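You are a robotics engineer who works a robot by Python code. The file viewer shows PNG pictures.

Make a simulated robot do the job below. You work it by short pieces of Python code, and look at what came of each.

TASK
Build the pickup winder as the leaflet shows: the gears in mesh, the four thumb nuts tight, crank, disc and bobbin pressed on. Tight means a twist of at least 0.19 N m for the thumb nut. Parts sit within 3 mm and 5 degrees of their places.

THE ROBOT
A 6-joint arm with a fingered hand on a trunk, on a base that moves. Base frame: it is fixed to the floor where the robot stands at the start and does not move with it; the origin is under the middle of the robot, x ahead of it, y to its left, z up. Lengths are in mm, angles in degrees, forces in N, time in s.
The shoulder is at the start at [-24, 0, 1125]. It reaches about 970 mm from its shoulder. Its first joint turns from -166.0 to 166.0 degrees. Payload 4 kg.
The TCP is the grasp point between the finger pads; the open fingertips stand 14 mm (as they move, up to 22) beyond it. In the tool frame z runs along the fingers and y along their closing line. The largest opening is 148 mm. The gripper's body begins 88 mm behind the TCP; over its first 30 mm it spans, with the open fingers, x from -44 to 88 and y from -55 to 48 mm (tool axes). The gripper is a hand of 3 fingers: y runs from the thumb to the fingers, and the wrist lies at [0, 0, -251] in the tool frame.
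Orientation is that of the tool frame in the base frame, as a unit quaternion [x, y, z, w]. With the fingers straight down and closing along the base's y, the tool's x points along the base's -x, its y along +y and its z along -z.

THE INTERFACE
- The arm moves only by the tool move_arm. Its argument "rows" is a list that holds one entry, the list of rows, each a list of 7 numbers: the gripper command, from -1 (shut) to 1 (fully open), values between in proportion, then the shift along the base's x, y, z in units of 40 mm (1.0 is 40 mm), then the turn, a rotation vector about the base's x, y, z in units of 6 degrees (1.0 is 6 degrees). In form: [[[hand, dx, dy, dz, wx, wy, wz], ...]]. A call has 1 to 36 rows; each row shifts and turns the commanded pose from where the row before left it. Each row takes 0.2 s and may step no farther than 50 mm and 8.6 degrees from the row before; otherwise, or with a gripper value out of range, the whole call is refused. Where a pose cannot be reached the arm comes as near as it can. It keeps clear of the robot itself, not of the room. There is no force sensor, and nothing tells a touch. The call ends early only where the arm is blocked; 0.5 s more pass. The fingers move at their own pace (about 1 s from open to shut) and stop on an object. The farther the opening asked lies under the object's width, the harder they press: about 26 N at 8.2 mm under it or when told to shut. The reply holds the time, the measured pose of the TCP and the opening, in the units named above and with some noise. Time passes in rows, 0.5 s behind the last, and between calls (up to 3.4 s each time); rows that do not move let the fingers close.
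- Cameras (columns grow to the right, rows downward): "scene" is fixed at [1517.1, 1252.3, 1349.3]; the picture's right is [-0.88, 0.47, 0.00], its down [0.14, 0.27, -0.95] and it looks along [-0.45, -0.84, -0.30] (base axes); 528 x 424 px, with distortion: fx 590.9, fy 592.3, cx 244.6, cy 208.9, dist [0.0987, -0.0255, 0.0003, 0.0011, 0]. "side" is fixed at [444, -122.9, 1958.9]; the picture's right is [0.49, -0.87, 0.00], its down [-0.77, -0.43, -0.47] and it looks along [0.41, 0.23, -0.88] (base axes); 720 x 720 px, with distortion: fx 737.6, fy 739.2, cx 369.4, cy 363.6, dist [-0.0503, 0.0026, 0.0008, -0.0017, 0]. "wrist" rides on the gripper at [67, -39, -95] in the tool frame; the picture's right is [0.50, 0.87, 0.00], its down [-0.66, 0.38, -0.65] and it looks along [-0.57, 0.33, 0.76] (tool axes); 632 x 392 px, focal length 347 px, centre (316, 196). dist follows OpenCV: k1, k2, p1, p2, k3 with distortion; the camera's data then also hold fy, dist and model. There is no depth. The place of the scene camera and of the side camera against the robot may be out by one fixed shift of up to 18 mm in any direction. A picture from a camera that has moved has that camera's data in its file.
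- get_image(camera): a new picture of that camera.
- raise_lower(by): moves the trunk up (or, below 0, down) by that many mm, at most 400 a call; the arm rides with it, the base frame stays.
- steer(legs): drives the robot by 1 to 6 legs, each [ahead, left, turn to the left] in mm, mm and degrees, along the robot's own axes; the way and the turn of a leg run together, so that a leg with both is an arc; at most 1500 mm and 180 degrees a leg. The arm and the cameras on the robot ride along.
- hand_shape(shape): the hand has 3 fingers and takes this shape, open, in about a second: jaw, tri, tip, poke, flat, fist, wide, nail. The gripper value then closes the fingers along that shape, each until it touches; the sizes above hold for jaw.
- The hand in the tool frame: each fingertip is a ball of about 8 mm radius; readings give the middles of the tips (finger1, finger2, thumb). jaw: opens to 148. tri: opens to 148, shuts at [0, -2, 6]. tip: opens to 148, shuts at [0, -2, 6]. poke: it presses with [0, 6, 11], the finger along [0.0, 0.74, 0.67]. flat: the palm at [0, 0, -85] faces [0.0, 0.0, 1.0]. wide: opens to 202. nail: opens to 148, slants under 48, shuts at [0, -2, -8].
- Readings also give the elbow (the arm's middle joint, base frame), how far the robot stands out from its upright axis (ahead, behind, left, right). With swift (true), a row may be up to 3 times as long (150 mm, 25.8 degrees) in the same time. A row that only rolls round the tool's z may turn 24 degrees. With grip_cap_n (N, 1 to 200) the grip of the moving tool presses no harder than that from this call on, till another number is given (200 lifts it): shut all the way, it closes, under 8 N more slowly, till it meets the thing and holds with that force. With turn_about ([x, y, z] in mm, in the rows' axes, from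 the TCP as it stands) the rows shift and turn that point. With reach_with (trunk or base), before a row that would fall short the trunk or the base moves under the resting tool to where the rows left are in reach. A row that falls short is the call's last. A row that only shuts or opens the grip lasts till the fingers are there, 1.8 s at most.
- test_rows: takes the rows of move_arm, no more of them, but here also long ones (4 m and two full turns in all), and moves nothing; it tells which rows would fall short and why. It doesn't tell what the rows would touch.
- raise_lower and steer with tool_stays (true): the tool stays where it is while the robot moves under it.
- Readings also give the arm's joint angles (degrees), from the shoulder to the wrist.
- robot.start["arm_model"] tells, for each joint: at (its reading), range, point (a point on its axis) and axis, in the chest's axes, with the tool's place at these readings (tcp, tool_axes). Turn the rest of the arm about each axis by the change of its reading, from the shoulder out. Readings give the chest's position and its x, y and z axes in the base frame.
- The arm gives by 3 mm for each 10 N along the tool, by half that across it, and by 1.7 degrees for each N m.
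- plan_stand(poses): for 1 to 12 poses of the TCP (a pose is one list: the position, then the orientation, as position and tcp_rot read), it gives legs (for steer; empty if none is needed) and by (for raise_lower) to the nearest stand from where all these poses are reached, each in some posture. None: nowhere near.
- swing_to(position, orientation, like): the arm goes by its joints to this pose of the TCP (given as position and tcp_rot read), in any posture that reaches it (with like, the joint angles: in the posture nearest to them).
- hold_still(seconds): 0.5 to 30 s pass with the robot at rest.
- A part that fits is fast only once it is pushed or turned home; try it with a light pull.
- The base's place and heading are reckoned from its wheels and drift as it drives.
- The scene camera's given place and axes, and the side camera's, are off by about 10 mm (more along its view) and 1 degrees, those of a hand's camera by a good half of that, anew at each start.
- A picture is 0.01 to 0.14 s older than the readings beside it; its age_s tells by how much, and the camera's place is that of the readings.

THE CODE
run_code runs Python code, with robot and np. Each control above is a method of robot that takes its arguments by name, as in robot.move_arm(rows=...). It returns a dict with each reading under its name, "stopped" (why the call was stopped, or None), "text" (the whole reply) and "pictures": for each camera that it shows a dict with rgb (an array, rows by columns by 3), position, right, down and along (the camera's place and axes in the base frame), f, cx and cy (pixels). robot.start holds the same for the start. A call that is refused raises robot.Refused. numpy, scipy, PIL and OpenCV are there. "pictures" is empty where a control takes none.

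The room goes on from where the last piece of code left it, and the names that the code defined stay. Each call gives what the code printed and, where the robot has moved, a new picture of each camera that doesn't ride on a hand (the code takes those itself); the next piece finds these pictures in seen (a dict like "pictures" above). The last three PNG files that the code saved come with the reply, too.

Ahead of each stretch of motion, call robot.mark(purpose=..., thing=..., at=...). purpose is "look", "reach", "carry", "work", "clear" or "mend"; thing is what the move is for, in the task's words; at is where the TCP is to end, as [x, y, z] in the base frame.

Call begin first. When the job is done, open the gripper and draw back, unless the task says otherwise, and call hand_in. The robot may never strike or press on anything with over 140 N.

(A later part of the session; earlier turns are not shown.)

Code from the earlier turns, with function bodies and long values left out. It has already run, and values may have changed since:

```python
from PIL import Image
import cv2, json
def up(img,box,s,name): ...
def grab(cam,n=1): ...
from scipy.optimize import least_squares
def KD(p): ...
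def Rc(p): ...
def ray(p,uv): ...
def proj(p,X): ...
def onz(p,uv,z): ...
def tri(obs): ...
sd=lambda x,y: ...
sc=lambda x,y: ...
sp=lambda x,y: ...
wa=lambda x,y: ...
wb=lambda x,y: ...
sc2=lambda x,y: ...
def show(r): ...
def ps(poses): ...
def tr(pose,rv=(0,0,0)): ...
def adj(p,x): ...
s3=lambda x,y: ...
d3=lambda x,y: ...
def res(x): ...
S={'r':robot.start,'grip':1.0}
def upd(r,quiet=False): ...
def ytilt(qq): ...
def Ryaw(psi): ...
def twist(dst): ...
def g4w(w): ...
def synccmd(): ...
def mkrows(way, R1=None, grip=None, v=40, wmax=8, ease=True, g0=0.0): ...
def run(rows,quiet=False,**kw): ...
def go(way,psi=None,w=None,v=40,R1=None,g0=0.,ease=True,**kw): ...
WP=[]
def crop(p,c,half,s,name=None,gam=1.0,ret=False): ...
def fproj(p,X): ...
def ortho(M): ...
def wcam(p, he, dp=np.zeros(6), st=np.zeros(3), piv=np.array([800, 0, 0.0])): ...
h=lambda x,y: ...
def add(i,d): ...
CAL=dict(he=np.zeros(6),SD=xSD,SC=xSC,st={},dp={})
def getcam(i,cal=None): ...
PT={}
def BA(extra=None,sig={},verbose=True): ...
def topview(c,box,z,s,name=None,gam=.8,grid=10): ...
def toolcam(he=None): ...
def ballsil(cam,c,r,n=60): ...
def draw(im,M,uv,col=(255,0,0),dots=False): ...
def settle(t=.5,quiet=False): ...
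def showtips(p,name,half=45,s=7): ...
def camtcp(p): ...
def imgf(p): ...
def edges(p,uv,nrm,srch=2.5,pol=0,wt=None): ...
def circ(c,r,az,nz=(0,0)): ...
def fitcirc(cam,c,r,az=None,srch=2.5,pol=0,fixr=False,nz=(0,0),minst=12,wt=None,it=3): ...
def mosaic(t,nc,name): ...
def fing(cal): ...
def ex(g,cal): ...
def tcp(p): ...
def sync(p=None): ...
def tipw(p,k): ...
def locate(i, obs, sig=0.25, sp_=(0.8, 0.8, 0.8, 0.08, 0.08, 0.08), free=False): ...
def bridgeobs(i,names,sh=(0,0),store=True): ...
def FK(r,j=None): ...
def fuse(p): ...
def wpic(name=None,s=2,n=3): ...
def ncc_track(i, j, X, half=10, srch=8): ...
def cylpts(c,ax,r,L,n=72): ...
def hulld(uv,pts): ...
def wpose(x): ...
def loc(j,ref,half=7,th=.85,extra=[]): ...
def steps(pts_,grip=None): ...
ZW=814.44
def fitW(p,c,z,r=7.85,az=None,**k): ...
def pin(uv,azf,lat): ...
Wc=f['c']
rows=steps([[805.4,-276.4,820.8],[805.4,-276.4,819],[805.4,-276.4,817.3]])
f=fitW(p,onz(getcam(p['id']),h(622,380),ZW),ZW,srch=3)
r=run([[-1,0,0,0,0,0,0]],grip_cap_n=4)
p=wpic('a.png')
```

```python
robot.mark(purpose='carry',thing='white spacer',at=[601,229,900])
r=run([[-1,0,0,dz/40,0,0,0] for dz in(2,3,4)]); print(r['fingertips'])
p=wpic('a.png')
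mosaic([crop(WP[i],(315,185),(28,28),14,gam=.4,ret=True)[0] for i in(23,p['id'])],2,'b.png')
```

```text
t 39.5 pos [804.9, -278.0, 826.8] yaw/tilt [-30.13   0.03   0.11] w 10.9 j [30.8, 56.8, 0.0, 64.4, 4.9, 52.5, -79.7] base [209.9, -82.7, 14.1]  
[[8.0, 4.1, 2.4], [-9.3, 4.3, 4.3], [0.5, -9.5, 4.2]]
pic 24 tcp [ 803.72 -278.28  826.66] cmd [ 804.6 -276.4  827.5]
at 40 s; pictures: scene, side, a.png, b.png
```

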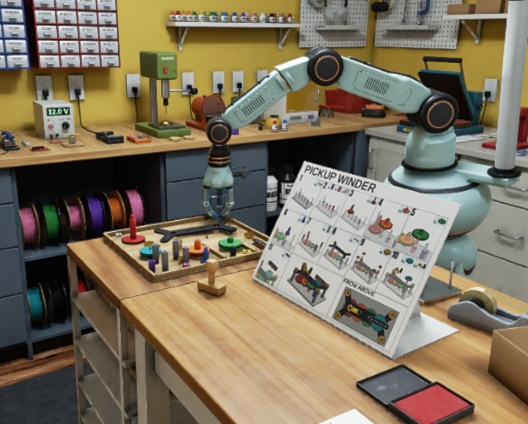

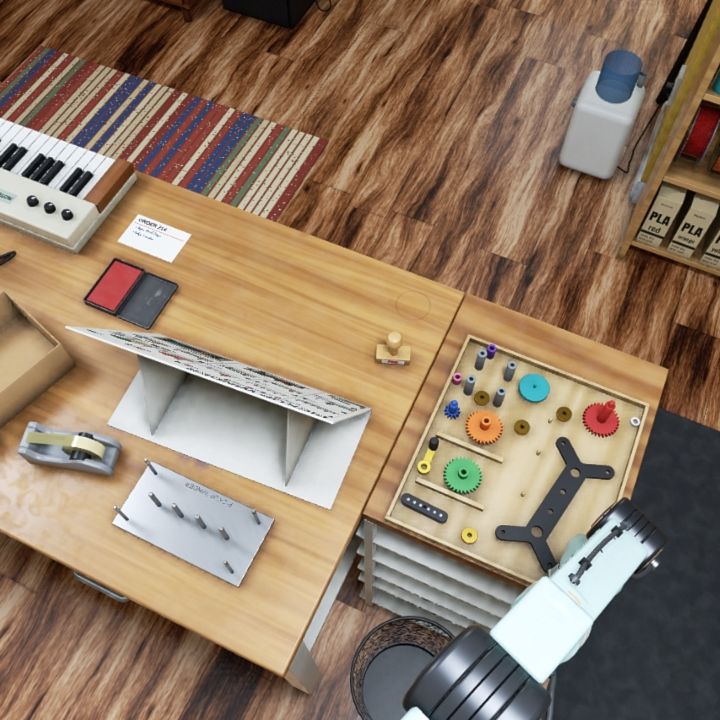

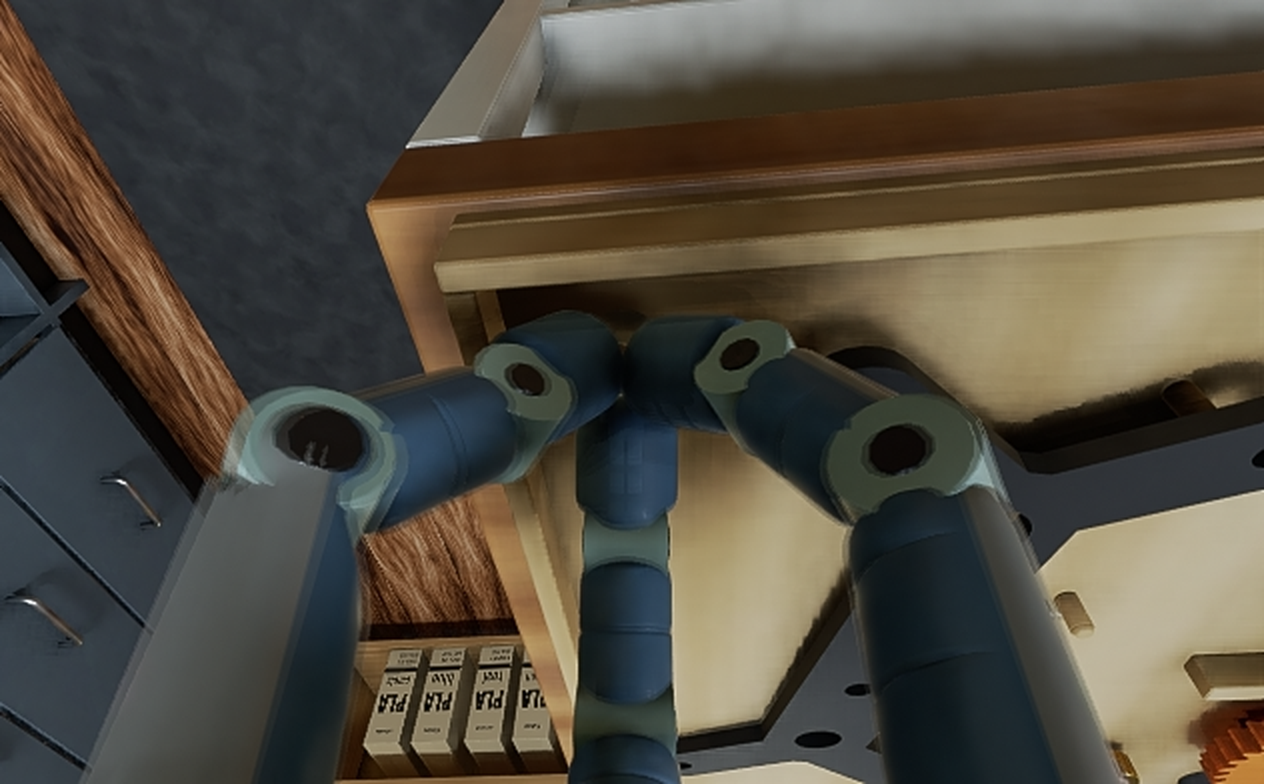

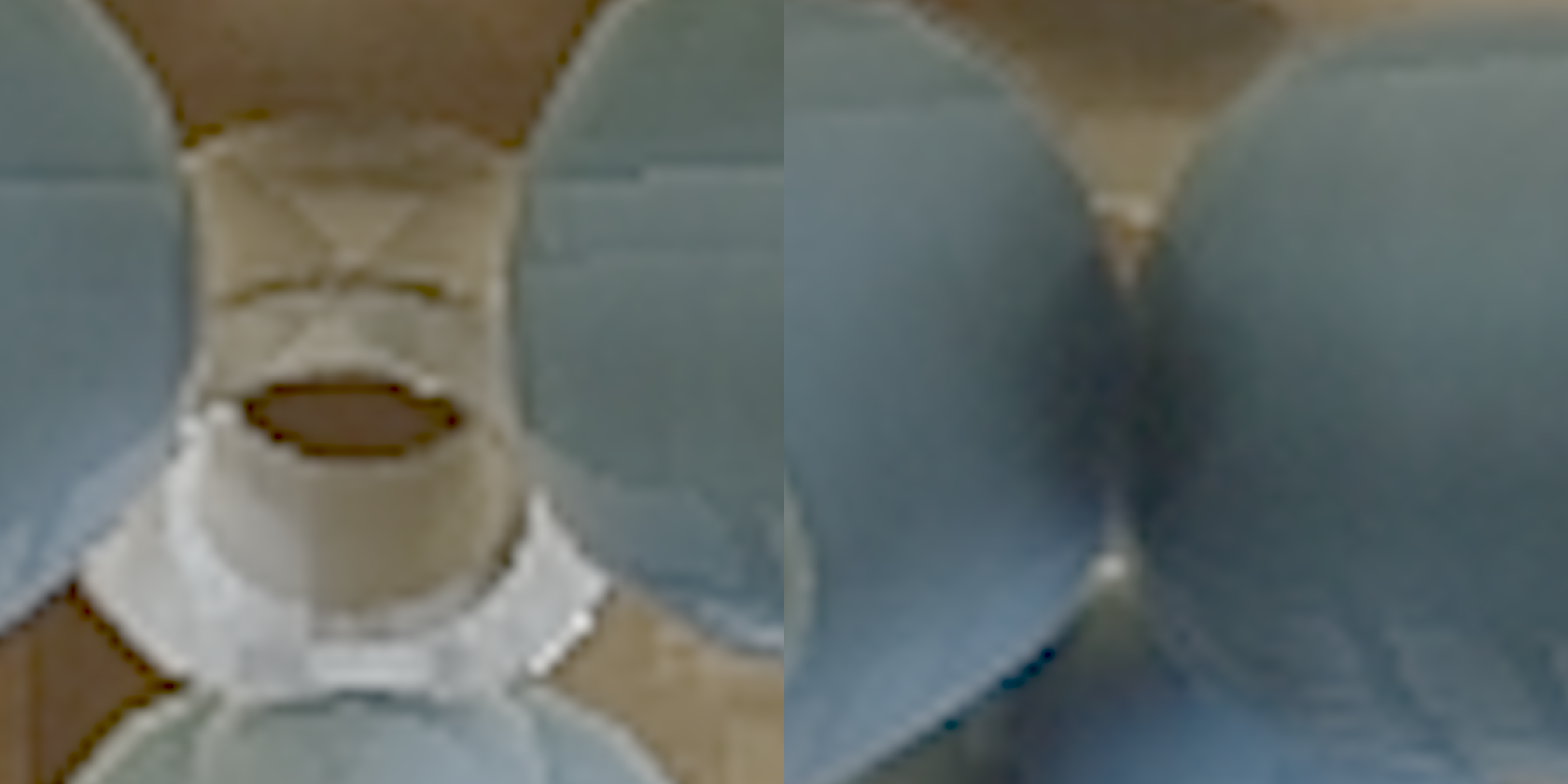

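```python
F1=np.array([[81.9,5.9,77.7,-16.2,66,-48.3],[44.8,6.2,57.4,-12.6,62.3,-46.3],[21.6,6.1,38.4,-9.9,51,-41.4],[20,6.4,36,-9.4,49,-40.6],[12.4,5.9,29.4,-9.2,44.2,-39.9]])
TH=np.array([[82.7,6.2,78.4,-16.8,66.7,-48.1],[43.4,5.6,51,-16.6,65.1,-46.9],[23,6.3,34.3,-14.6,53.9,-41.6],[18.4,6.1,30.7,-14.7,51.2,-40.9],[12.9,5.3,24.9,-14.6,46.7,-40.1]])
def fk2(g,q1,q2):
    B=g[:2]; d=lambda a:np.array([-np.sin(np.radians(a)),np.cos(np.radians(a))])
    P1=B+g[2]*d(q1); P2=P1+g[3]*d(q1+q2); T=P2+g[4]*d(q1+q2*(1+g[5])+g[6]); return T,P2,P1
FG={}
for nm,D in(('f',F1),('t',TH)):
    f=lambda x:np.r_[np.concatenate([np.concatenate(fk2(x[:7],*x[7+2*i:9+2*i]))-D[i] for i in range(5)]),(x[0]-35)/5,(x[1]+92)/10]
    s=least_squares(f,np.r_[35,-92,54,34,22,.66,0,[-30,15,-28,37,-16,38,-14,38,-9,35]]); FG[nm]=s.x[:7]; print(nm,s.x[:7],np.abs(s.fun).max())
def fik(nm,R,z):
    s=least_squares(lambda q:fk2(FG[nm],*q)[0]-[R,z],[-15,40]); return fk2(FG[nm],*s.x)
for nm in 'ft':
    for R,z in((16,6),(20,-1),(16,-3.3),(8,-8)):
        T,P2,P1=fik(nm,R,z); print(nm,R,z,P2,P1,'slant',np.degrees(np.arctan2(*(np.array([1,-1])*(P2-T)))).round(0))
```

```text
f [ 35.82 -93.16  53.99  34.01  22.71   0.63   0.57] 0.21927316271939468
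t [ 35.87 -95.11  56.27  33.38  23.6   -0.41  14.87] 0.541446125032472
f 16 6 [32.79 -9.3 ] [ 46.8  -40.29] slant 48.0
f 20 -1 [ 39.48 -12.67] [ 55.28 -42.8 ] slant 59.0
f 16 -3.3 [ 36.41 -13.26] [ 54.06 -42.34] slant 64.0
f 8 -8 [ 29.74 -14.58] [ 50.8  -41.29] slant 73.0
t 16 6 [ 28.38 -14.09] [ 48.95 -40.38] slant 32.0
t 20 -1 [ 32.99 -20.7 ] [ 57.63 -43.21] slant 33.0
t 16 -3.3 [ 30.08 -22.24] [ 56.43 -42.73] slant 37.0
t 8 -8 [ 24.12 -25.24] [ 53.22 -41.58] slant 43.0
at 40 s; pictures: none, as the robot has not moved
```

```python
robot.mark(purpose='mend',thing='white spacer',at=[826,-267.5,822])
r=run(steps([S['cp']+[0,0,1.5]],g4w(22))+[[g4w(22),0,0,0,0,0,0]],grip_cap_n=5); print(r['fingertips'])
p=wpic('a.png'); f=fitW(p,[802.5,-278.5],ZW,srch=4)
```

```text
t 40.5 pos [805.2, -278.4, 829.8] yaw/tilt [-30.13   0.03   0.11] w 21.9 j [30.8, 56.6, 0.0, 64.5, 4.9, 52.5, -79.7] base [209.9, -82.7, 14.1]  
[[16.7, 8.9, 5.9], [-17.1, 9.5, 5.6], [0.5, -18.7, 5.8]]
pic 25 tcp [ 803.82 -278.39  828.21] cmd [ 804.6 -276.4  829. ]
circle [ 802.54 -278.73  814.44] r 7.85 rms 0.13 n 58 rel tcp [ -1.28  -0.35 -13.77]
at 41 s; pictures: scene, side, a.png
```

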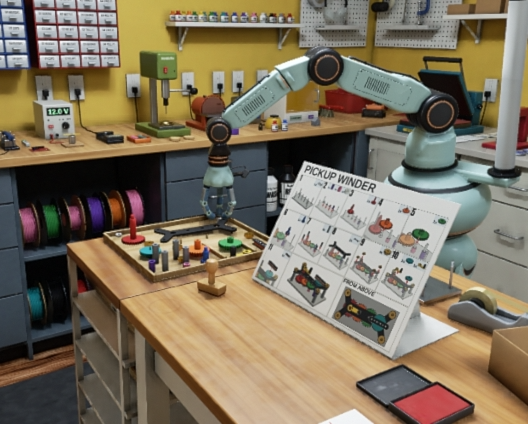

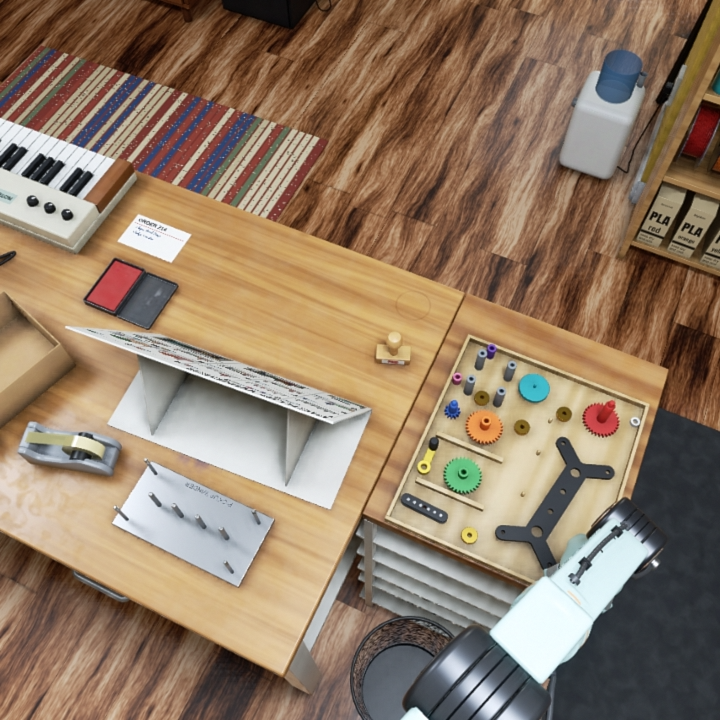

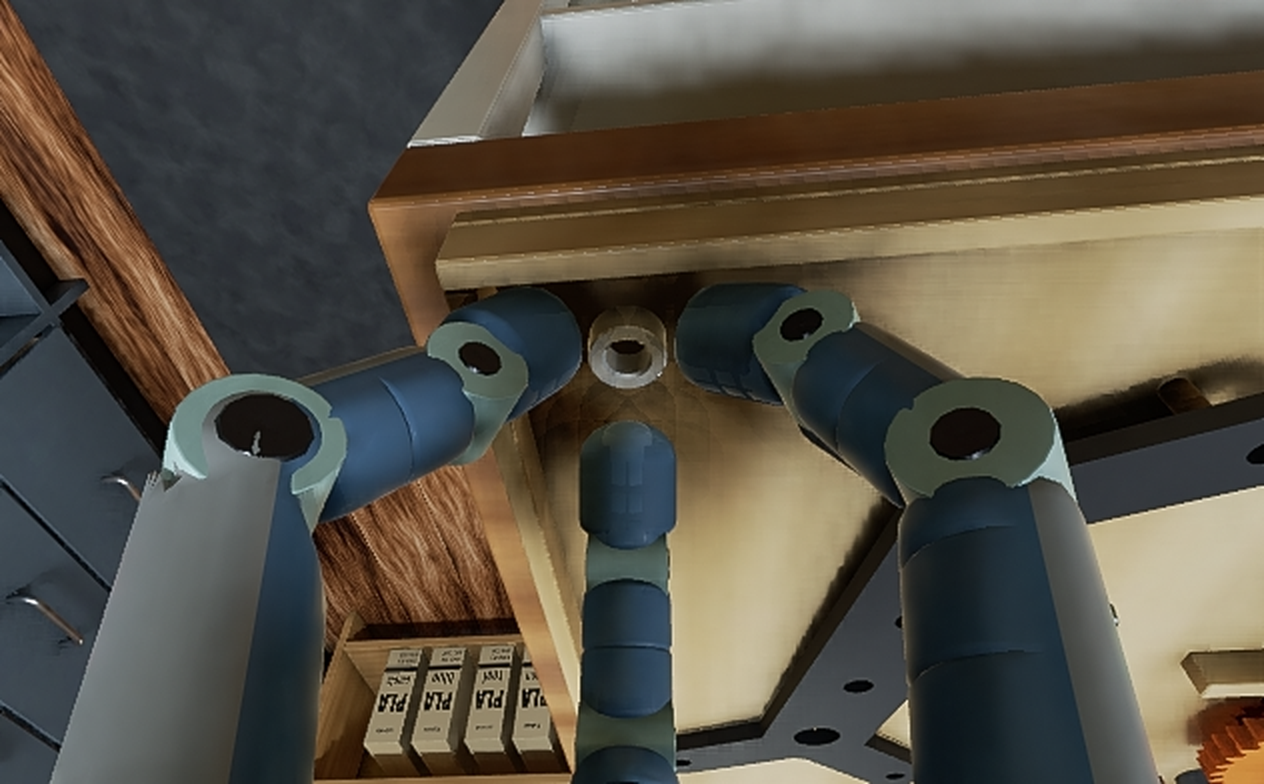

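```python
sync(WP[25])
rows=steps([[803.2,-278.4,824.5],[803.2,-278.4,822]])+[[g4w(18),0,0,0,0,0,0]]
run(rows,quiet=True)
r=go([[813,-273,822],[827.5,-267,822]],psi=5,v=6)
p=wpic('a.png'); f=fitW(p,tcp(p)[0][:2]-[1.5,.5],ZW,srch=3); Wc=f['c']
r=run(steps([S['cp']+[-.6,-.3,3],S['cp']+[-1,-.4,12],S['cp']+[-1,-.4,26],S['cp']+[-1,-.4,36]],g4w(24)))
r=upd(robot.hand_shape(shape='nail')); S['grip']=1.; print(r['fingertips'])
r=go(S['cp']+[0,0,-14],w=25,v=3); r=settle(); print(r['fingertips'])
p=wpic('b.png'); f=fitW(p,Wc,ZW,srch=3)
```

```text
t 43.9 pos [828.0, -266.8, 822.4] yaw/tilt [ 4.93 -0.    0.  ] w 17.1 j [29.2, 60.4, 0.0, 57.1, 4.3, 55.8, -112.6] base [209.9, -82.7, 14.1]  
pic 26 tcp [ 827.32 -266.74  822.42] cmd [ 827.5 -267.   822. ]
circle [ 825.8  -267.73  814.44] r 8.16 rms 0.42 n 40 rel tcp [-1.52 -0.98 -7.98]
t 45.2 pos [828.6, -267.5, 858.3] yaw/tilt [ 4.81 -0.11 -0.  ] w 22.8 j [29.4, 57.1, 0.0, 57.6, 4.2, 58.6, -112.4] base [209.9, -82.7, 14.1]  
t 46.1 pos [828.5, -267.5, 858.5] yaw/tilt [ 4.81 -0.    0.  ] w 141.2 j [29.4, 57.1, 0.0, 57.6, 4.2, 58.7, -112.4] base [209.9, -82.7, 14.1]  
[[69.8, 40.6, 6.7], [-69.5, 40.3, 6.5], [0.3, -80.1, 6.7]]
t 48.0 pos [828.1, -268.1, 846.2] yaw/tilt [ 4.81 -0.    0.  ] w 42.6 j [29.4, 58.3, 0.0, 57.7, 4.3, 57.4, -112.6] base [209.9, -82.7, 14.1]  
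t 48.6 pos [828.1, -268.1, 846.2] yaw/tilt [ 4.81 -0.    0.  ] w 26.5 j [29.4, 58.3, 0.0, 57.7, 4.3, 57.4, -112.6] base [209.9, -82.7, 14.1]  
[[16.8, 9.7, -8.8], [-17.4, 9.9, -8.8], [-0.8, -22.1, -8.7]]
pic 27 tcp [ 827.11 -268.    844.62] cmd [ 826.5 -267.4  844. ]
circle [ 825.28 -267.77  814.44] r 7.83 rms 0.03 n 8 rel tcp [ -1.83   0.23 -30.18]
at 49 s; pictures: scene, side, a.png, b.png
```

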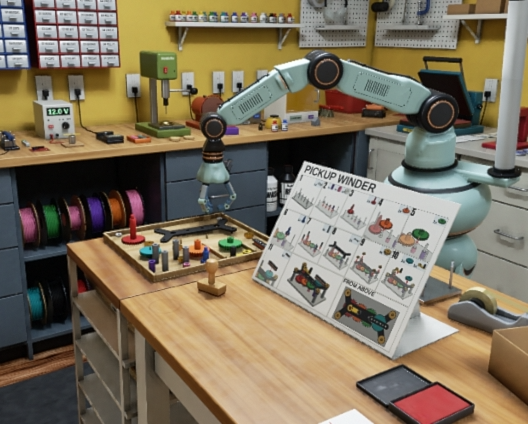

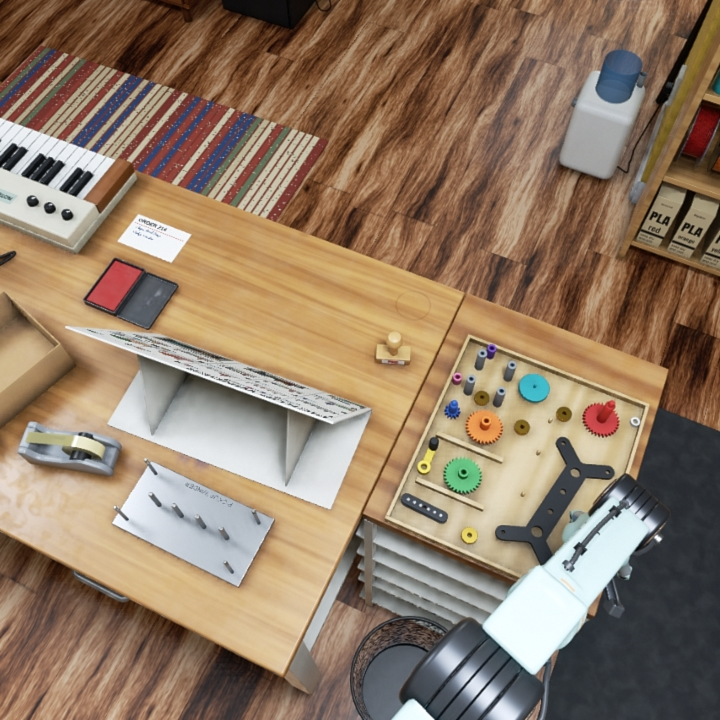

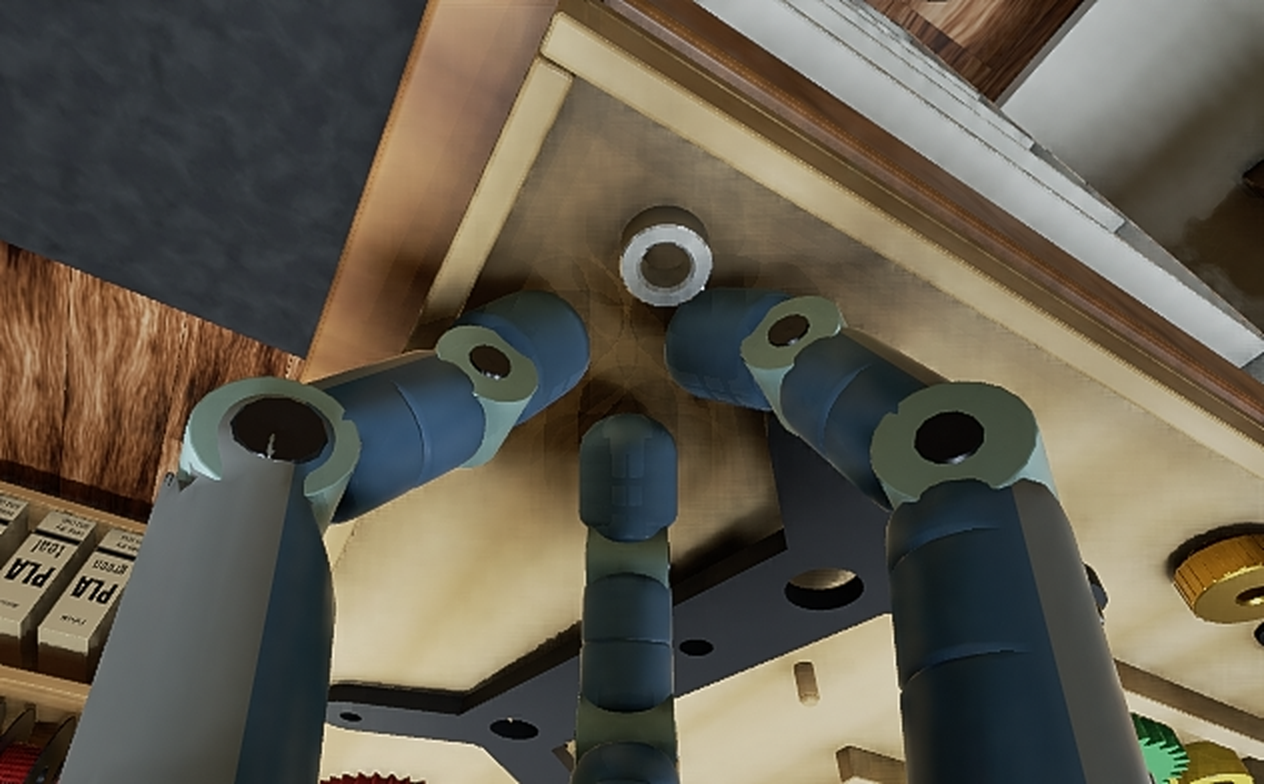

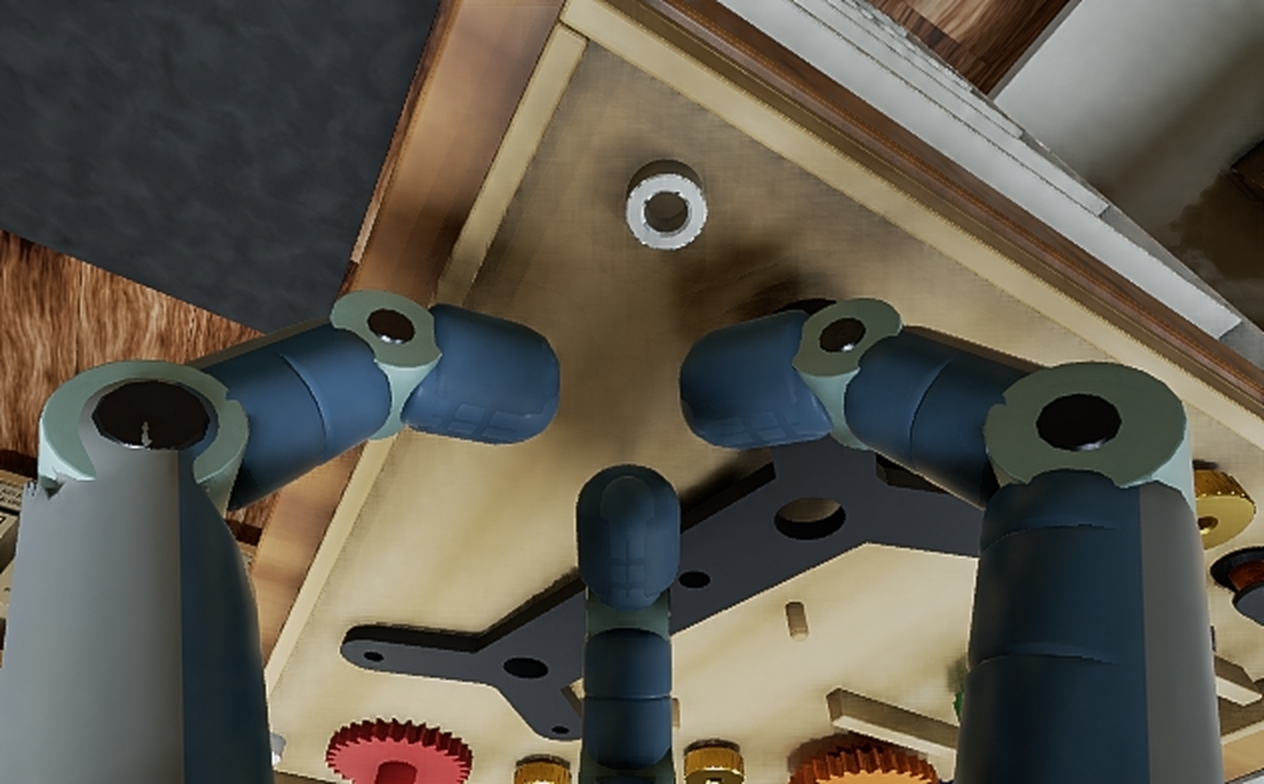

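```python
p=WP[27]
loc(27,[('trB',14),('trA',14),('bs1',14),('bF',14),('bN',7),('peg1',7)],th=.8)
f=fitW(p,onz(getcam(27),h(667,211),ZW),ZW,srch=2); Wc=f['c']
f=fitW(WP[26],onz(getcam(26),h(666,264),ZW),ZW,srch=2)
print(pin(h(841,334),30,9),pin(h(1078,422),30,10),pin(h(391,326),-90,9),pin(h(151,414),-90,10))
ims=[]; tc=toolcam()
im,M=crop(p,(312,215),(125,85),6,gam=.5,ret=True)
for tip in p['r']['fingertips']: draw(im,M,fproj(tc,ballsil(tc,tip,8)))
Image.fromarray(im).save('a.png')
sc_=grab('scene',8); crop(sc_,(217,195),(26,24),20,'b.png',.7)
```

```text
bs1 0.98; bF 0.93; bN 0.58; peg1 0.75; dp [ 0.06  0.65 -0.21  0.01 -0.02  0.09] res px [0.25 0.47]
tcp [ 827.14 -267.24  844.44]
circle [ 803.08 -275.38  814.44] r 7.86 rms 0.22 n 60 rel tcp [-24.06  -8.14 -30.  ]
circle [ 802.98 -276.08  814.44] r 7.87 rms 0.15 n 57 rel tcp [-24.33  -9.34  -7.98]
[ 40.3 -15.2] [ 58.5 -44.1] [ 43.3 -15.5] [ 60.3 -44.1]
at 49 s; pictures: a.png, b.png
```

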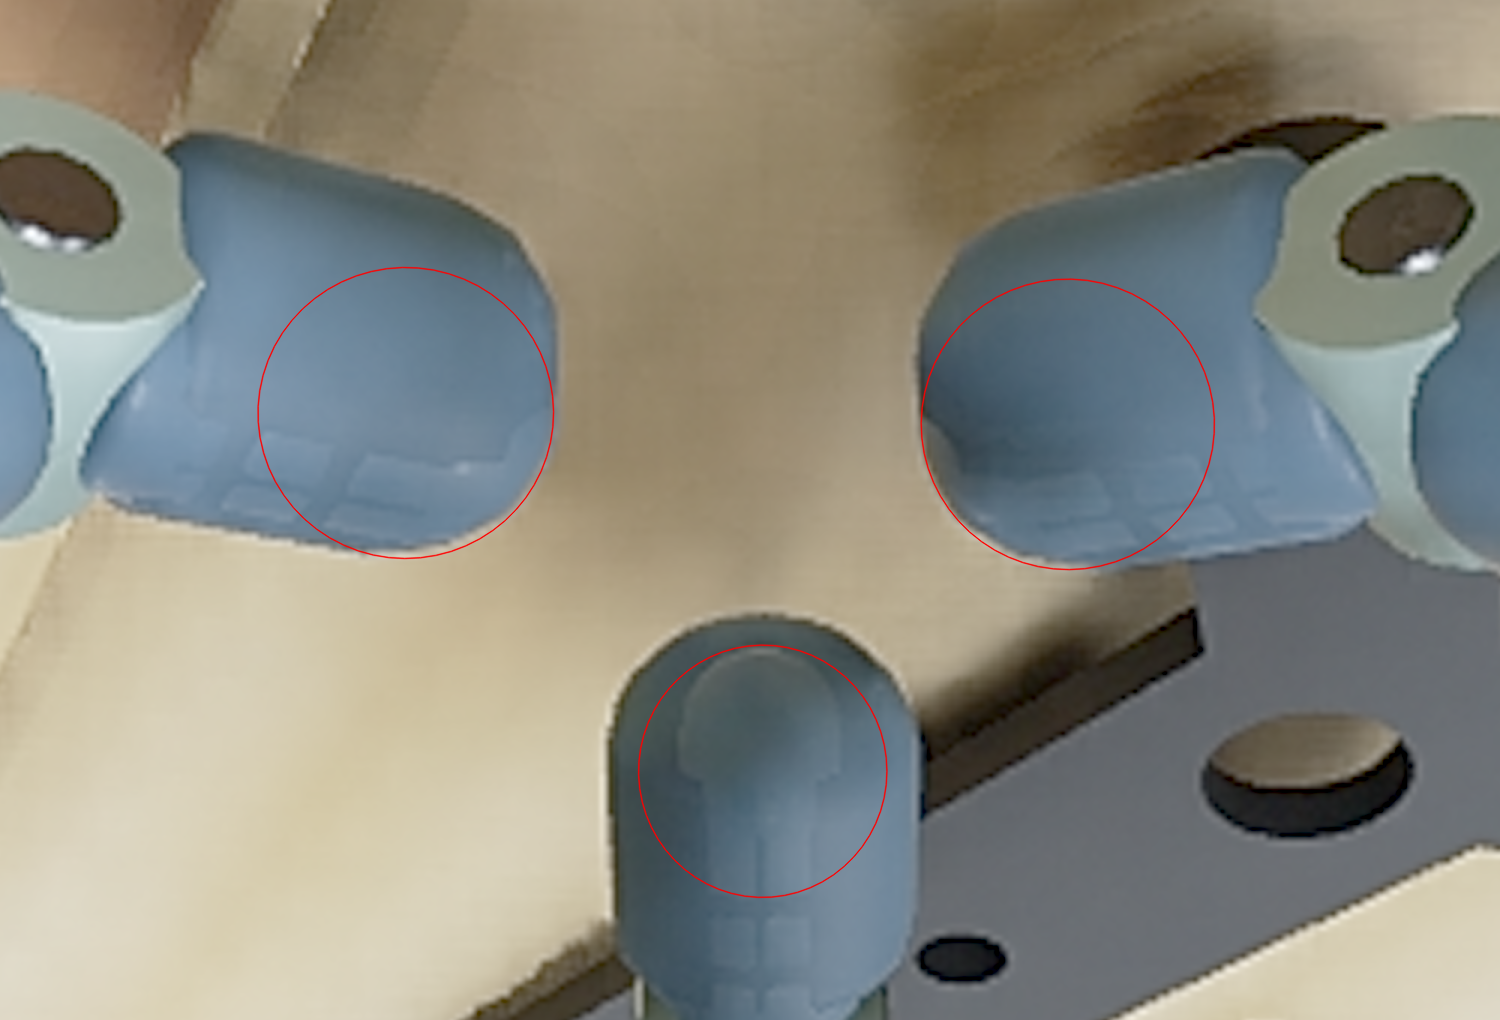

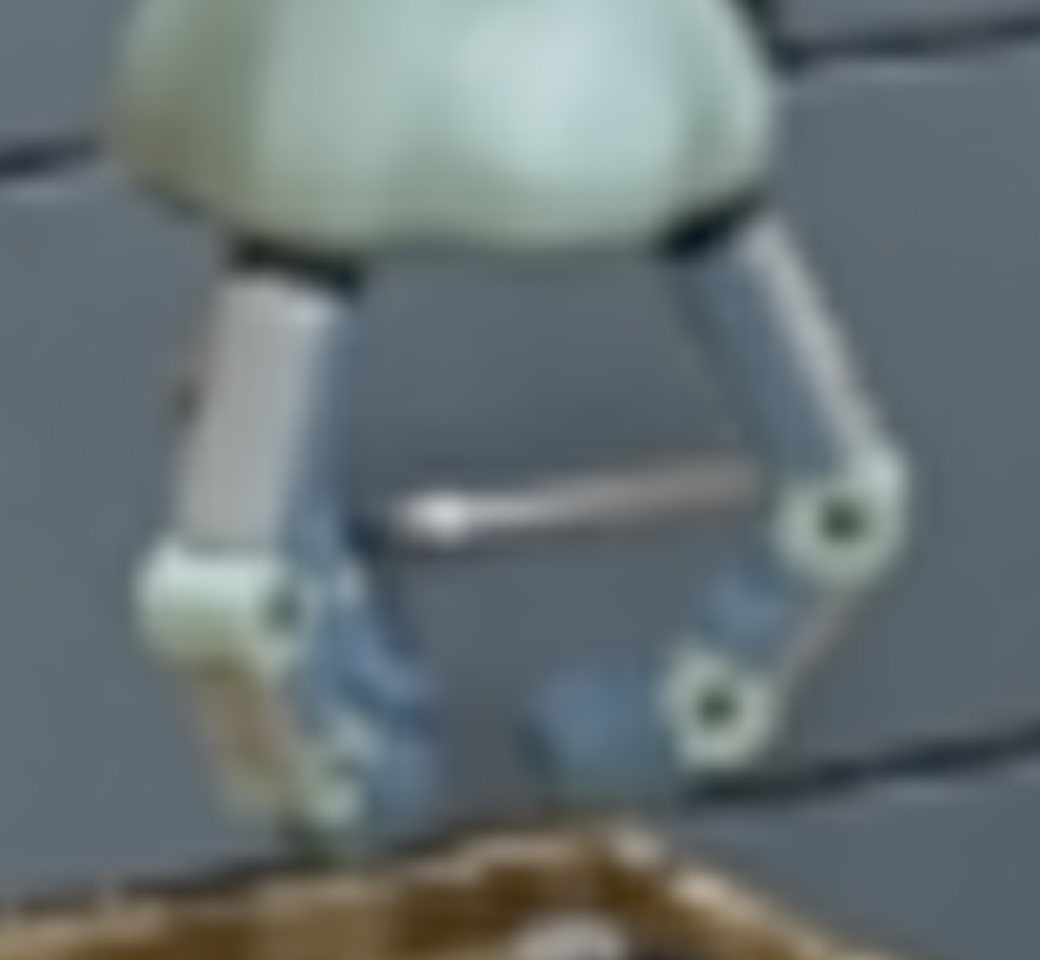

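```python
def blob(p,uv,rad):
    G=p.get('f32',p['rgb']).astype(np.float32); x0,y0=int(uv[0])-rad,int(uv[1])-rad
    im,M=crop(p,uv,(rad,rad),4,ret=True); g=im[...,1].astype(float); cy=cx=rad*4
    th=(np.median(g[cy-6:cy+6,cx-6:cx+6])+np.percentile(g,60))/2
    m=(g<th).astype(np.uint8); n,lab=cv2.connectedComponents(m); m=(lab==lab[cy,cx]).astype(np.uint8)
    c=max(cv2.findContours(m,0,1)[0],key=len); e=cv2.fitEllipse(cv2.convexHull(c)); return (np.array(e[0])-M[:,2])/4,np.array(e[1])/4
PIN={2:((1137,215),(1187,424),(107,214),None),5:((958,272),(1131,423),(333,307),(80,415)),11:((821,318),(990,430),(453,348),(229,420)),16:((805,323),(968,432),(476,358),(259,425)),17:((764,340),(922,443),(513,373),(304,435)),27:((841,334),(1078,422),(391,326),(151,414)),25:((801,324),(965,433),(478,358),(264,426))}
PO={}
for i,d in PIN.items():
    PO[i]=[]
    for k,uv in enumerate(d):
        if uv is None: PO[i].append(None); continue
        c,ax=blob(WP[i],h(*uv),24 if k%2==0 else 40); ok=np.linalg.norm(c-h(*uv))<2; PO[i].append(c if ok else np.array(h(*uv)))
        if not ok: print('manual',i,k)
ids=list(PO); he0=CAL['he'].copy()
def chain(g,q):
    d=lambda a:np.array([-np.sin(np.radians(a)),np.cos(np.radians(a))])
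    P1=g[:2]+g[2]*d(q[0]); P2=P1+g[3]*d(q[1]); return P2+g[4]*d(q[2]),P2,P1
def res(x):
    he=x[:6]; tc=toolcam(he); r=[]; k=20
    for fi,(azf,sg) in enumerate(((30,-1),(-90,1))):
        g=x[6+7*fi:13+7*fi]; a=np.radians(azf); er=np.array([np.cos(a),np.sin(a),0]); et=np.array([-np.sin(a),np.cos(a),0])*sg
        for i in ids:
            T,P2,P1=chain(g,x[k:k+3]); k+=3; ft=np.array(WP[i]['r']['fingertips'])[0 if fi==0 else 2]
            r+=[(T[0]-ft@er)/.5,(T[1]-ft[2])/.5]
            for P,lat,o in((P2,g[5],PO[i][2*fi]),(P1,g[6],PO[i][2*fi+1])):
                if o is not None: r+=list((fproj(tc,er*P[0]+et*lat+[0,0,P[1]])-o)/.8)
        r+=[(g[5]-10)/1,(g[6]-11)/1.5,(g[0]-36)/4,(g[1]+93)/6]
    c=tc['position']; r+=[(c[0]-74.6)/1.2,(c[1]+41.7)/1.2,(c[2]+95)/4]+list((he[3:]-he0[3:])/.2)+fing(dict(he=he))+list((x[6:11]-x[13:18])/[.3,.3,.5,.5,.5])
    return np.array(r)
q0=[]
for fi in range(2):
    for i in ids: q0+=[-15,20,45]
s=least_squares(res,np.r_[he0,[36,-93,54,34,22.7,10,11]*2,q0],loss='soft_l1'); x=s.x
C=np.linalg.inv(s.jac.T@s.jac); print(x[:6],np.sqrt(np.diag(C))[:6],toolcam(x[:6])['position'],np.sqrt(np.mean(s.fun**2))); print(x[6:13],x[13:20]); print(ids,x[20:].reshape(2,-1,3).round(0))
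XF=x.copy()
```

```text
manual 5 3
manual 11 3
manual 16 3
manual 27 3
manual 25 3
[ 1.25 -7.19 -4.16  0.29 -0.21 -0.22] [0.42 0.79 1.7  0.2  0.16 0.18] [ 74.8  -41.74 -93.45] 0.35387325113825585
[ 36.15 -91.69  53.64  33.73  21.99   9.91  10.97] [ 36.28 -91.7   53.75  33.83  22.1    9.26  11.24]
[2, 5, 11, 16, 17, 27, 25] [[[-34. -20. -12.]
  [-29.   8.  35.]
  [-16.  22.  48.]
  [-14.  23.  47.]
  [ -9.  26.  51.]
  [-25.  32.  75.]
  [-14.  23.  49.]]

 [[-34. -21. -12.]
  [-32.  24.  20.]
  [-19.  35.  30.]
  [-16.  37.  33.]
  [-11.  40.  33.]
  [-26.  29.  76.]
  [-15.  37.  32.]]]
at 49 s; pictures: none, as the robot has not moved
```

```python
DZ=-1.7 # fingers' z in my tool frame
def chainpts(shape,R,k):
    # spheres (r,z,radius) along finger k (0,1 fingers, 2 thumb)
    if shape=='nail': zt=-8.8; sl=75
    else: zt=6; sl=(np.interp(R,[8,12,21,45,82],[53,51,48,35,-12]) if k<2 else np.interp(R,[8,13,23,44,82],[35,33,30,20,-12]))
    T=np.array([R,zt]); a=np.radians(sl); e=np.array([-np.sin(a),np.cos(a)]); n=np.array([np.cos(a),np.sin(a)]); P2=T-22*e
    B=np.array([36.2,-91.7]); d=np.linalg.norm(P2-B); x_=(53.7**2-33.8**2+d*d)/(2*d); u=(P2-B)/d; P1=B+u*x_+np.array([u[1],-u[0]])*np.sqrt(max(53.7**2-x_*x_,0))
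    sp=[(*(T-2.5*e+1.8*n),10.),(*(T-8*e+1.5*n),10.),(*(T-14*e+n),10.),(*P2,10.)]+[(*(P2+(P1-P2)*t),10.) for t in(.25,.5,.75)]+[(*P1,12.5)]+[(*(P1+(B-P1)*t),11.5) for t in(.25,.5,.75,1)]
    sp=np.array(sp); sp[:,1]+=DZ; return sp
def handsph(t,psi,shape,R):
    out=[]
    for k,az in enumerate((150,30,270)):
        s=chainpts(shape,R if np.isscalar(R) else R[k],k); a=np.radians(az+psi)
        out.append(np.c_[t[0]+s[:,0]*np.cos(a),t[1]+s[:,0]*np.sin(a),t[2]-s[:,1],s[:,2]])
    return np.vstack(out)
OBS={}  # name: list of capsules (a, b, radius, top at a, top at b)
def cap(a,b,r,za,zb=None): return (np.array(a[:2],float),np.array(b[:2],float),r,za,za if zb is None else zb)
ux=np.array([np.cos(np.radians(4.8)),np.sin(np.radians(4.8))]); uy=np.array([-ux[1],ux[0]]); c00=PT['trB'][:2]+3*uy-3*ux
def clear(sp,skip=(),each=False):
    res={}
    for n,L in OBS.items():
        if n in skip: continue
        m=1e9
        for a,b,r,za,zb in L:
            ab=b-a; t=np.clip((sp[:,:2]-a)@ab/max(ab@ab,1e-9),0,1); dh=np.linalg.norm(sp[:,:2]-a-t[:,None]*ab,axis=1)-r; dv=sp[:,2]-(za+t*(zb-za))
            m=min(m,(np.where((dh<0)&(dv<0),np.maximum(dh,dv),np.hypot(np.maximum(dh,0),np.maximum(dv,0)))-sp[:,3]).min())
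        res[n]=m
    if each: return {k:round(v,1) for k,v in sorted(res.items(),key=lambda a:a[1])[:4]}
    return min(res.values())
OBS['wallN']=[cap(c00,c00+330*uy,3,819.3)]; OBS['wallR']=[cap(c00,c00+360*ux,3,819.3)]
def setbridge():
    g=PT; OBS['bridge']=[cap(g['bN'],g['bF'],17.5,g['bN'][2],g['bF'][2])]+[cap(g[a],g[b],11.5,g[a][2],g[b][2]) for a,b in(('bN','bNR'),('bN','bNL'),('bF','bFR'),('bF','bFL'))]
setbridge()
best=[]
for xx in range(800,990,3):
    for yy in np.arange(-285,-250,1.):
        for psi in range(-60,60,5):
            best.append((clear(handsph((xx,yy,808),psi,'nail',19.5)),xx,yy,psi))
best.sort(reverse=True); print(best[:8])
for xx in range(800,990,15): print(max(b for b in best if b[1]==xx))
im=topview(27,(770,1020,-320,-140),819,4,grid=20)
```

```text
[(np.float64(1.609674718753901), 854, np.float64(-267.0), -55), (np.float64(1.4850587130980397), 857, np.float64(-267.0), -55), (np.float64(1.3747423681649025), 860, np.float64(-267.0), -55), (np.float64(1.14458568723472), 854, np.float64(-268.0), -55), (np.float64(1.1195382955441868), 863, np.float64(-267.0), -55), (np.float64(0.9759854271341712), 854, np.float64(-266.0), -55), (np.float64(0.9470742259591614), 851, np.float64(-268.0), -55), (np.float64(0.9196087942750228), 857, np.float64(-268.0), -55)]
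(np.float64(-6.114192756686387), 800, np.float64(-251.0), -25)
(np.float64(-4.854049876960936), 815, np.float64(-260.0), -5)
(np.float64(-2.0752430544923888), 830, np.float64(-256.0), 25)
(np.float64(-0.4775019964340572), 845, np.float64(-265.0), 55)
(np.float64(1.3747423681649025), 860, np.float64(-267.0), -55)
(np.float64(-0.23048969453150114), 875, np.float64(-267.0), -55)
(np.float64(-1.4587508478598998), 890, np.float64(-268.0), -55)
(np.float64(-2.453095725797704), 905, np.float64(-268.0), -55)
(np.float64(-1.6670898494138466), 920, np.float64(-285.0), 5)
(np.float64(-0.4119221994291138), 935, np.float64(-285.0), 5)
(np.float64(0.8432454505556173), 950, np.float64(-285.0), 5)
(np.float64(-1.1813061139438865), 965, np.float64(-284.0), -15)
(np.float64(-1.9551300998858316), 980, np.float64(-282.0), -20)
at 49 s; pictures: none, as the robot has not moved
```

```python
for xx in (803,808,814,820,828,836,845,855):
    b=sorted([(round(clear(handsph((xx,yy,820.5),psi,'jaw',16.5)),1),yy,psi) for yy in np.arange(-280,-258,1.) for psi in range(-90,30,5)],reverse=True)
    print(xx,b[:3],[ (psi,max((c,y) for c,y,ps_ in b if ps_==psi)) for psi in(-55,-30,-10,5,20)])
print(clear(handsph((803.3,-275.4,820.5),-27,'jaw',18.5),each=True))
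```

```text
803 [(np.float64(-0.4), np.float64(-264.0), -25), (np.float64(-0.4), np.float64(-265.0), -25), (np.float64(-0.4), np.float64(-268.0), -30)] [(-55, (np.float64(-6.4), np.float64(-275.0))), (-30, (np.float64(-0.4), np.float64(-268.0))), (-10, (np.float64(-4.2), np.float64(-259.0))), (5, (np.float64(-7.8), np.float64(-259.0))), (20, (np.float64(-9.0), np.float64(-261.0)))]
808 [(np.float64(1.7), np.float64(-271.0), -20), (np.float64(1.6), np.float64(-270.0), -20), (np.float64(1.0), np.float64(-269.0), -20)] [(-55, (np.float64(-3.9), np.float64(-280.0))), (-30, (np.float64(-0.2), np.float64(-275.0))), (-10, (np.float64(-0.8), np.float64(-261.0))), (5, (np.float64(-3.8), np.float64(-259.0))), (20, (np.float64(-5.4), np.float64(-261.0)))]
814 [(np.float64(2.5), np.float64(-268.0), -5), (np.float64(2.1), np.float64(-267.0), -5), (np.float64(1.5), np.float64(-264.0), 0)] [(-55, (np.float64(-3.9), np.float64(-280.0))), (-30, (np.float64(-2.0), np.float64(-276.0))), (-10, (np.float64(1.5), np.float64(-269.0))), (5, (np.float64(0.5), np.float64(-261.0))), (20, (np.float64(-1.7), np.float64(-260.0)))]
820 [(np.float64(3.6), np.float64(-264.0), 15), (np.float64(3.6), np.float64(-265.0), 15), (np.float64(3.6), np.float64(-265.0), 10)] [(-55, (np.float64(-2.7), np.float64(-280.0))), (-30, (np.float64(-3.2), np.float64(-277.0))), (-10, (np.float64(-0.5), np.float64(-271.0))), (5, (np.float64(2.7), np.float64(-267.0))), (20, (np.float64(3.2), np.float64(-261.0)))]
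828 [(np.float64(5.8), np.float64(-264.0), 25), (np.float64(5.7), np.float64(-263.0), 25), (np.float64(4.9), np.float64(-265.0), 25)] [(-55, (np.float64(0.2), np.float64(-278.0))), (-30, (np.float64(-3.7), np.float64(-277.0))), (-10, (np.float64(-2.0), np.float64(-272.0))), (5, (np.float64(1.1), np.float64(-268.0))), (20, (np.float64(4.6), np.float64(-264.0)))]
836 [(np.float64(5.9), np.float64(-260.0), -85), (np.float64(5.7), np.float64(-259.0), -85), (np.float64(5.2), np.float64(-261.0), -85)] [(-55, (np.float64(2.6), np.float64(-274.0))), (-30, (np.float64(-2.5), np.float64(-275.0))), (-10, (np.float64(-2.7), np.float64(-271.0))), (5, (np.float64(0.4), np.float64(-268.0))), (20, (np.float64(3.8), np.float64(-265.0)))]
845 [(np.float64(7.0), np.float64(-263.0), -70), (np.float64(6.4), np.float64(-262.0), -70), (np.float64(6.3), np.float64(-261.0), -75)] [(-55, (np.float64(5.8), np.float64(-270.0))), (-30, (np.float64(0.6), np.float64(-271.0))), (-10, (np.float64(-1.3), np.float64(-269.0))), (5, (np.float64(0.5), np.float64(-267.0))), (20, (np.float64(4.0), np.float64(-264.0)))]
855 [(np.float64(9.3), np.float64(-266.0), -55), (np.float64(9.0), np.float64(-265.0), -55), (np.float64(8.7), np.float64(-267.0), -50)] [(-55, (np.float64(9.3), np.float64(-266.0))), (-30, (np.float64(3.7), np.float64(-267.0))), (-10, (np.float64(2.1), np.float64(-265.0))), (5, (np.float64(2.7), np.float64(-264.0))), (20, (np.float64(5.3), np.float64(-261.0)))]
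{'wallR': np.float64(-2.4), 'wallN': np.float64(-0.9), 'bridge': np.float64(5.1)}
at 49 s; pictures: none, as the robot has not moved
```

```python
sync(WP[27]); Wc=np.array([803.05,-275.6,ZW])
robot.mark(purpose='mend',thing='white spacer',at=[803.5,-275,821])
r=go([803.6,-275,858],psi=-27,w=100,v=12)
r=upd(robot.hand_shape(shape='jaw')); S['grip']=1.
r=run(steps([[803.6,-275,858-dz] for dz in(0,0,1,2,4,7,10,14,18,21)],g4w(21.5)),grip_cap_n=30); print(r['fingertips'])
p=wpic('a.png'); loc(p['id'],[('trA',19),('trB',19),('bs2',19),('bNL',19),('bF',19)]); f=fitW(p,Wc,ZW,srch=3)
```

```text
t 50.3 pos [804.1, -275.0, 859.2] yaw/tilt [-27.29  -0.19  -0.31] w 97.5 j [30.7, 53.3, 0.0, 66.0, 4.6, 54.0, -82.0] base [209.9, -82.7, 14.1]  
t 51.2 pos [804.0, -275.0, 859.1] yaw/tilt [-27.18  -0.3   -0.28] w 146.3 j [30.7, 53.3, 0.0, 65.9, 4.6, 54.0, -82.1] base [209.9, -82.7, 14.1]  
t 55.9 pos [802.9, -274.1, 837.5] yaw/tilt [-27.18  -0.28  -0.17] w 20.3 j [30.5, 55.4, 0.0, 65.8, 4.7, 52.2, -82.1] base [209.9, -82.8, 14.1]  
[[16.0, 9.8, 5.7], [-16.4, 9.0, 6.3], [0.3, -17.6, 5.4]]
pic 28 tcp [ 802.35 -274.31  835.76] cmd [ 803.6 -275.   837. ]
trA 0.96; trB 0.92; bs2 0.98; bNL 0.99; bF 0.98; dp [ 0.91 -0.43  0.49 -0.01 -0.04 -0.01] res px [0.09 0.09 0.03 0.03 0.03]
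tcp [ 803.33 -274.76  836.31]
circle [ 802.71 -275.42  814.44] r 7.93 rms 0.15 n 57 rel tcp [ -0.62  -0.66 -21.87]
at 56 s; pictures: scene, side, a.png
```

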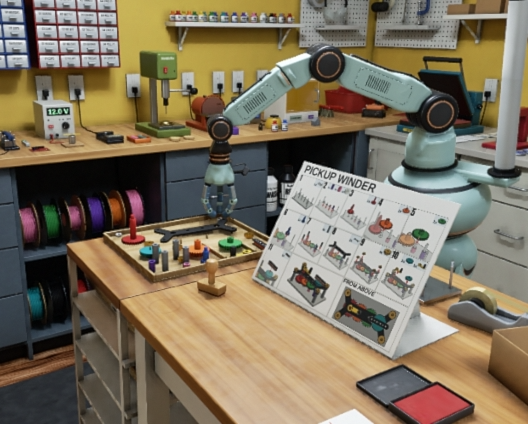

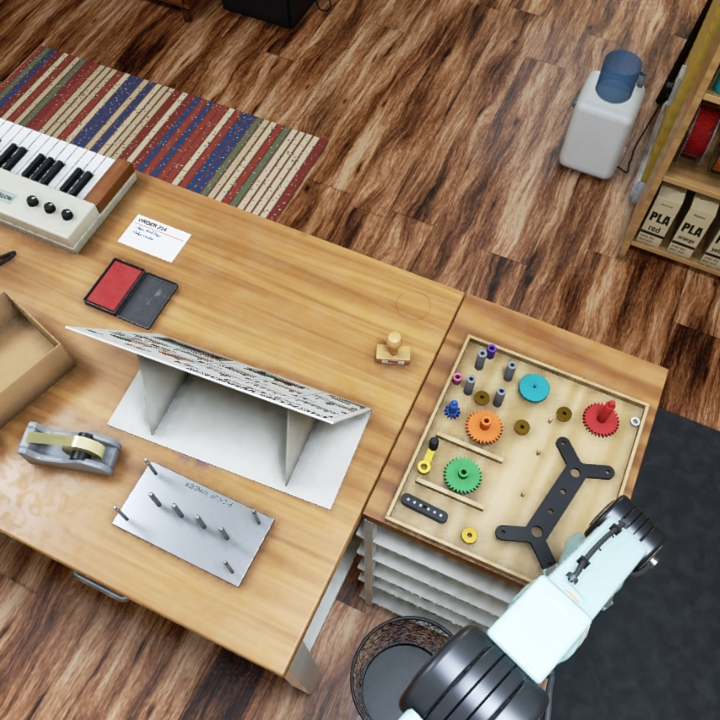

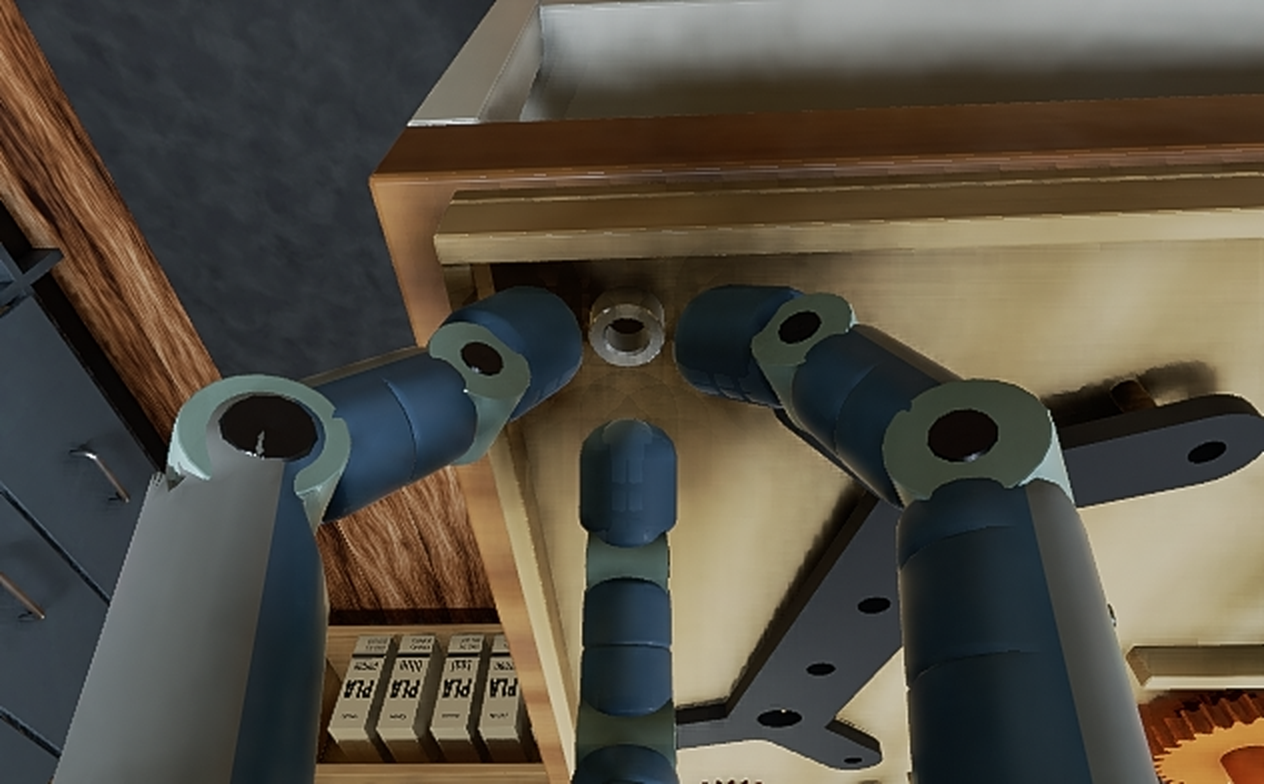

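```python
def steps4(pts_,grip=None):
    rows=[]; c=S['cp'].copy(); R=S['cR']
    for a in pts_:
        R1=Ryaw(a[3]); a=np.array(a[:3],float); rows.append([S['grip'] if grip is None else grip,*((a-c)/40).tolist(),*((R1*R.inv()).as_rotvec(degrees=True)/6).tolist()]); c=a; R=R1
    return rows
sync(WP[28])
rows=mkrows([[803.2,-275,820.3]],v=7)+[[g4w(15),0,0,0,0,0,0]]
run(rows,grip_cap_n=3)
r=run(steps4([[804.5,-273.7,820.2,-26],[806,-272.3,820.2,-23],[808,-271,820.2,-19],[811,-269.5,820.2,-12],[814,-268,820.2,-5]])); print(r['fingertips'])
p=wpic('a.png')
```

```text
t 57.8 pos [802.3, -275.1, 821.3] yaw/tilt [-27.18  -0.3   -0.28] w 12.7 j [30.4, 56.9, 0.0, 65.4, 4.8, 51.1, -82.2] base [209.9, -82.7, 14.1]  
t 59.2 pos [814.6, -266.2, 819.6] yaw/tilt [-5.04 -0.1   0.23] w 15.2 j [29.5, 58.4, 0.0, 61.9, 4.5, 53.4, -103.0] base [209.9, -82.7, 14.1]  
[[13.0, 8.2, 6.4], [-12.4, 7.9, 5.8], [-0.2, -14.9, 6.1]]
pic 29 tcp [ 813.39 -266.78  820.43] cmd [ 814.  -268.   820.2]
at 59 s; pictures: scene, side, a.png
```

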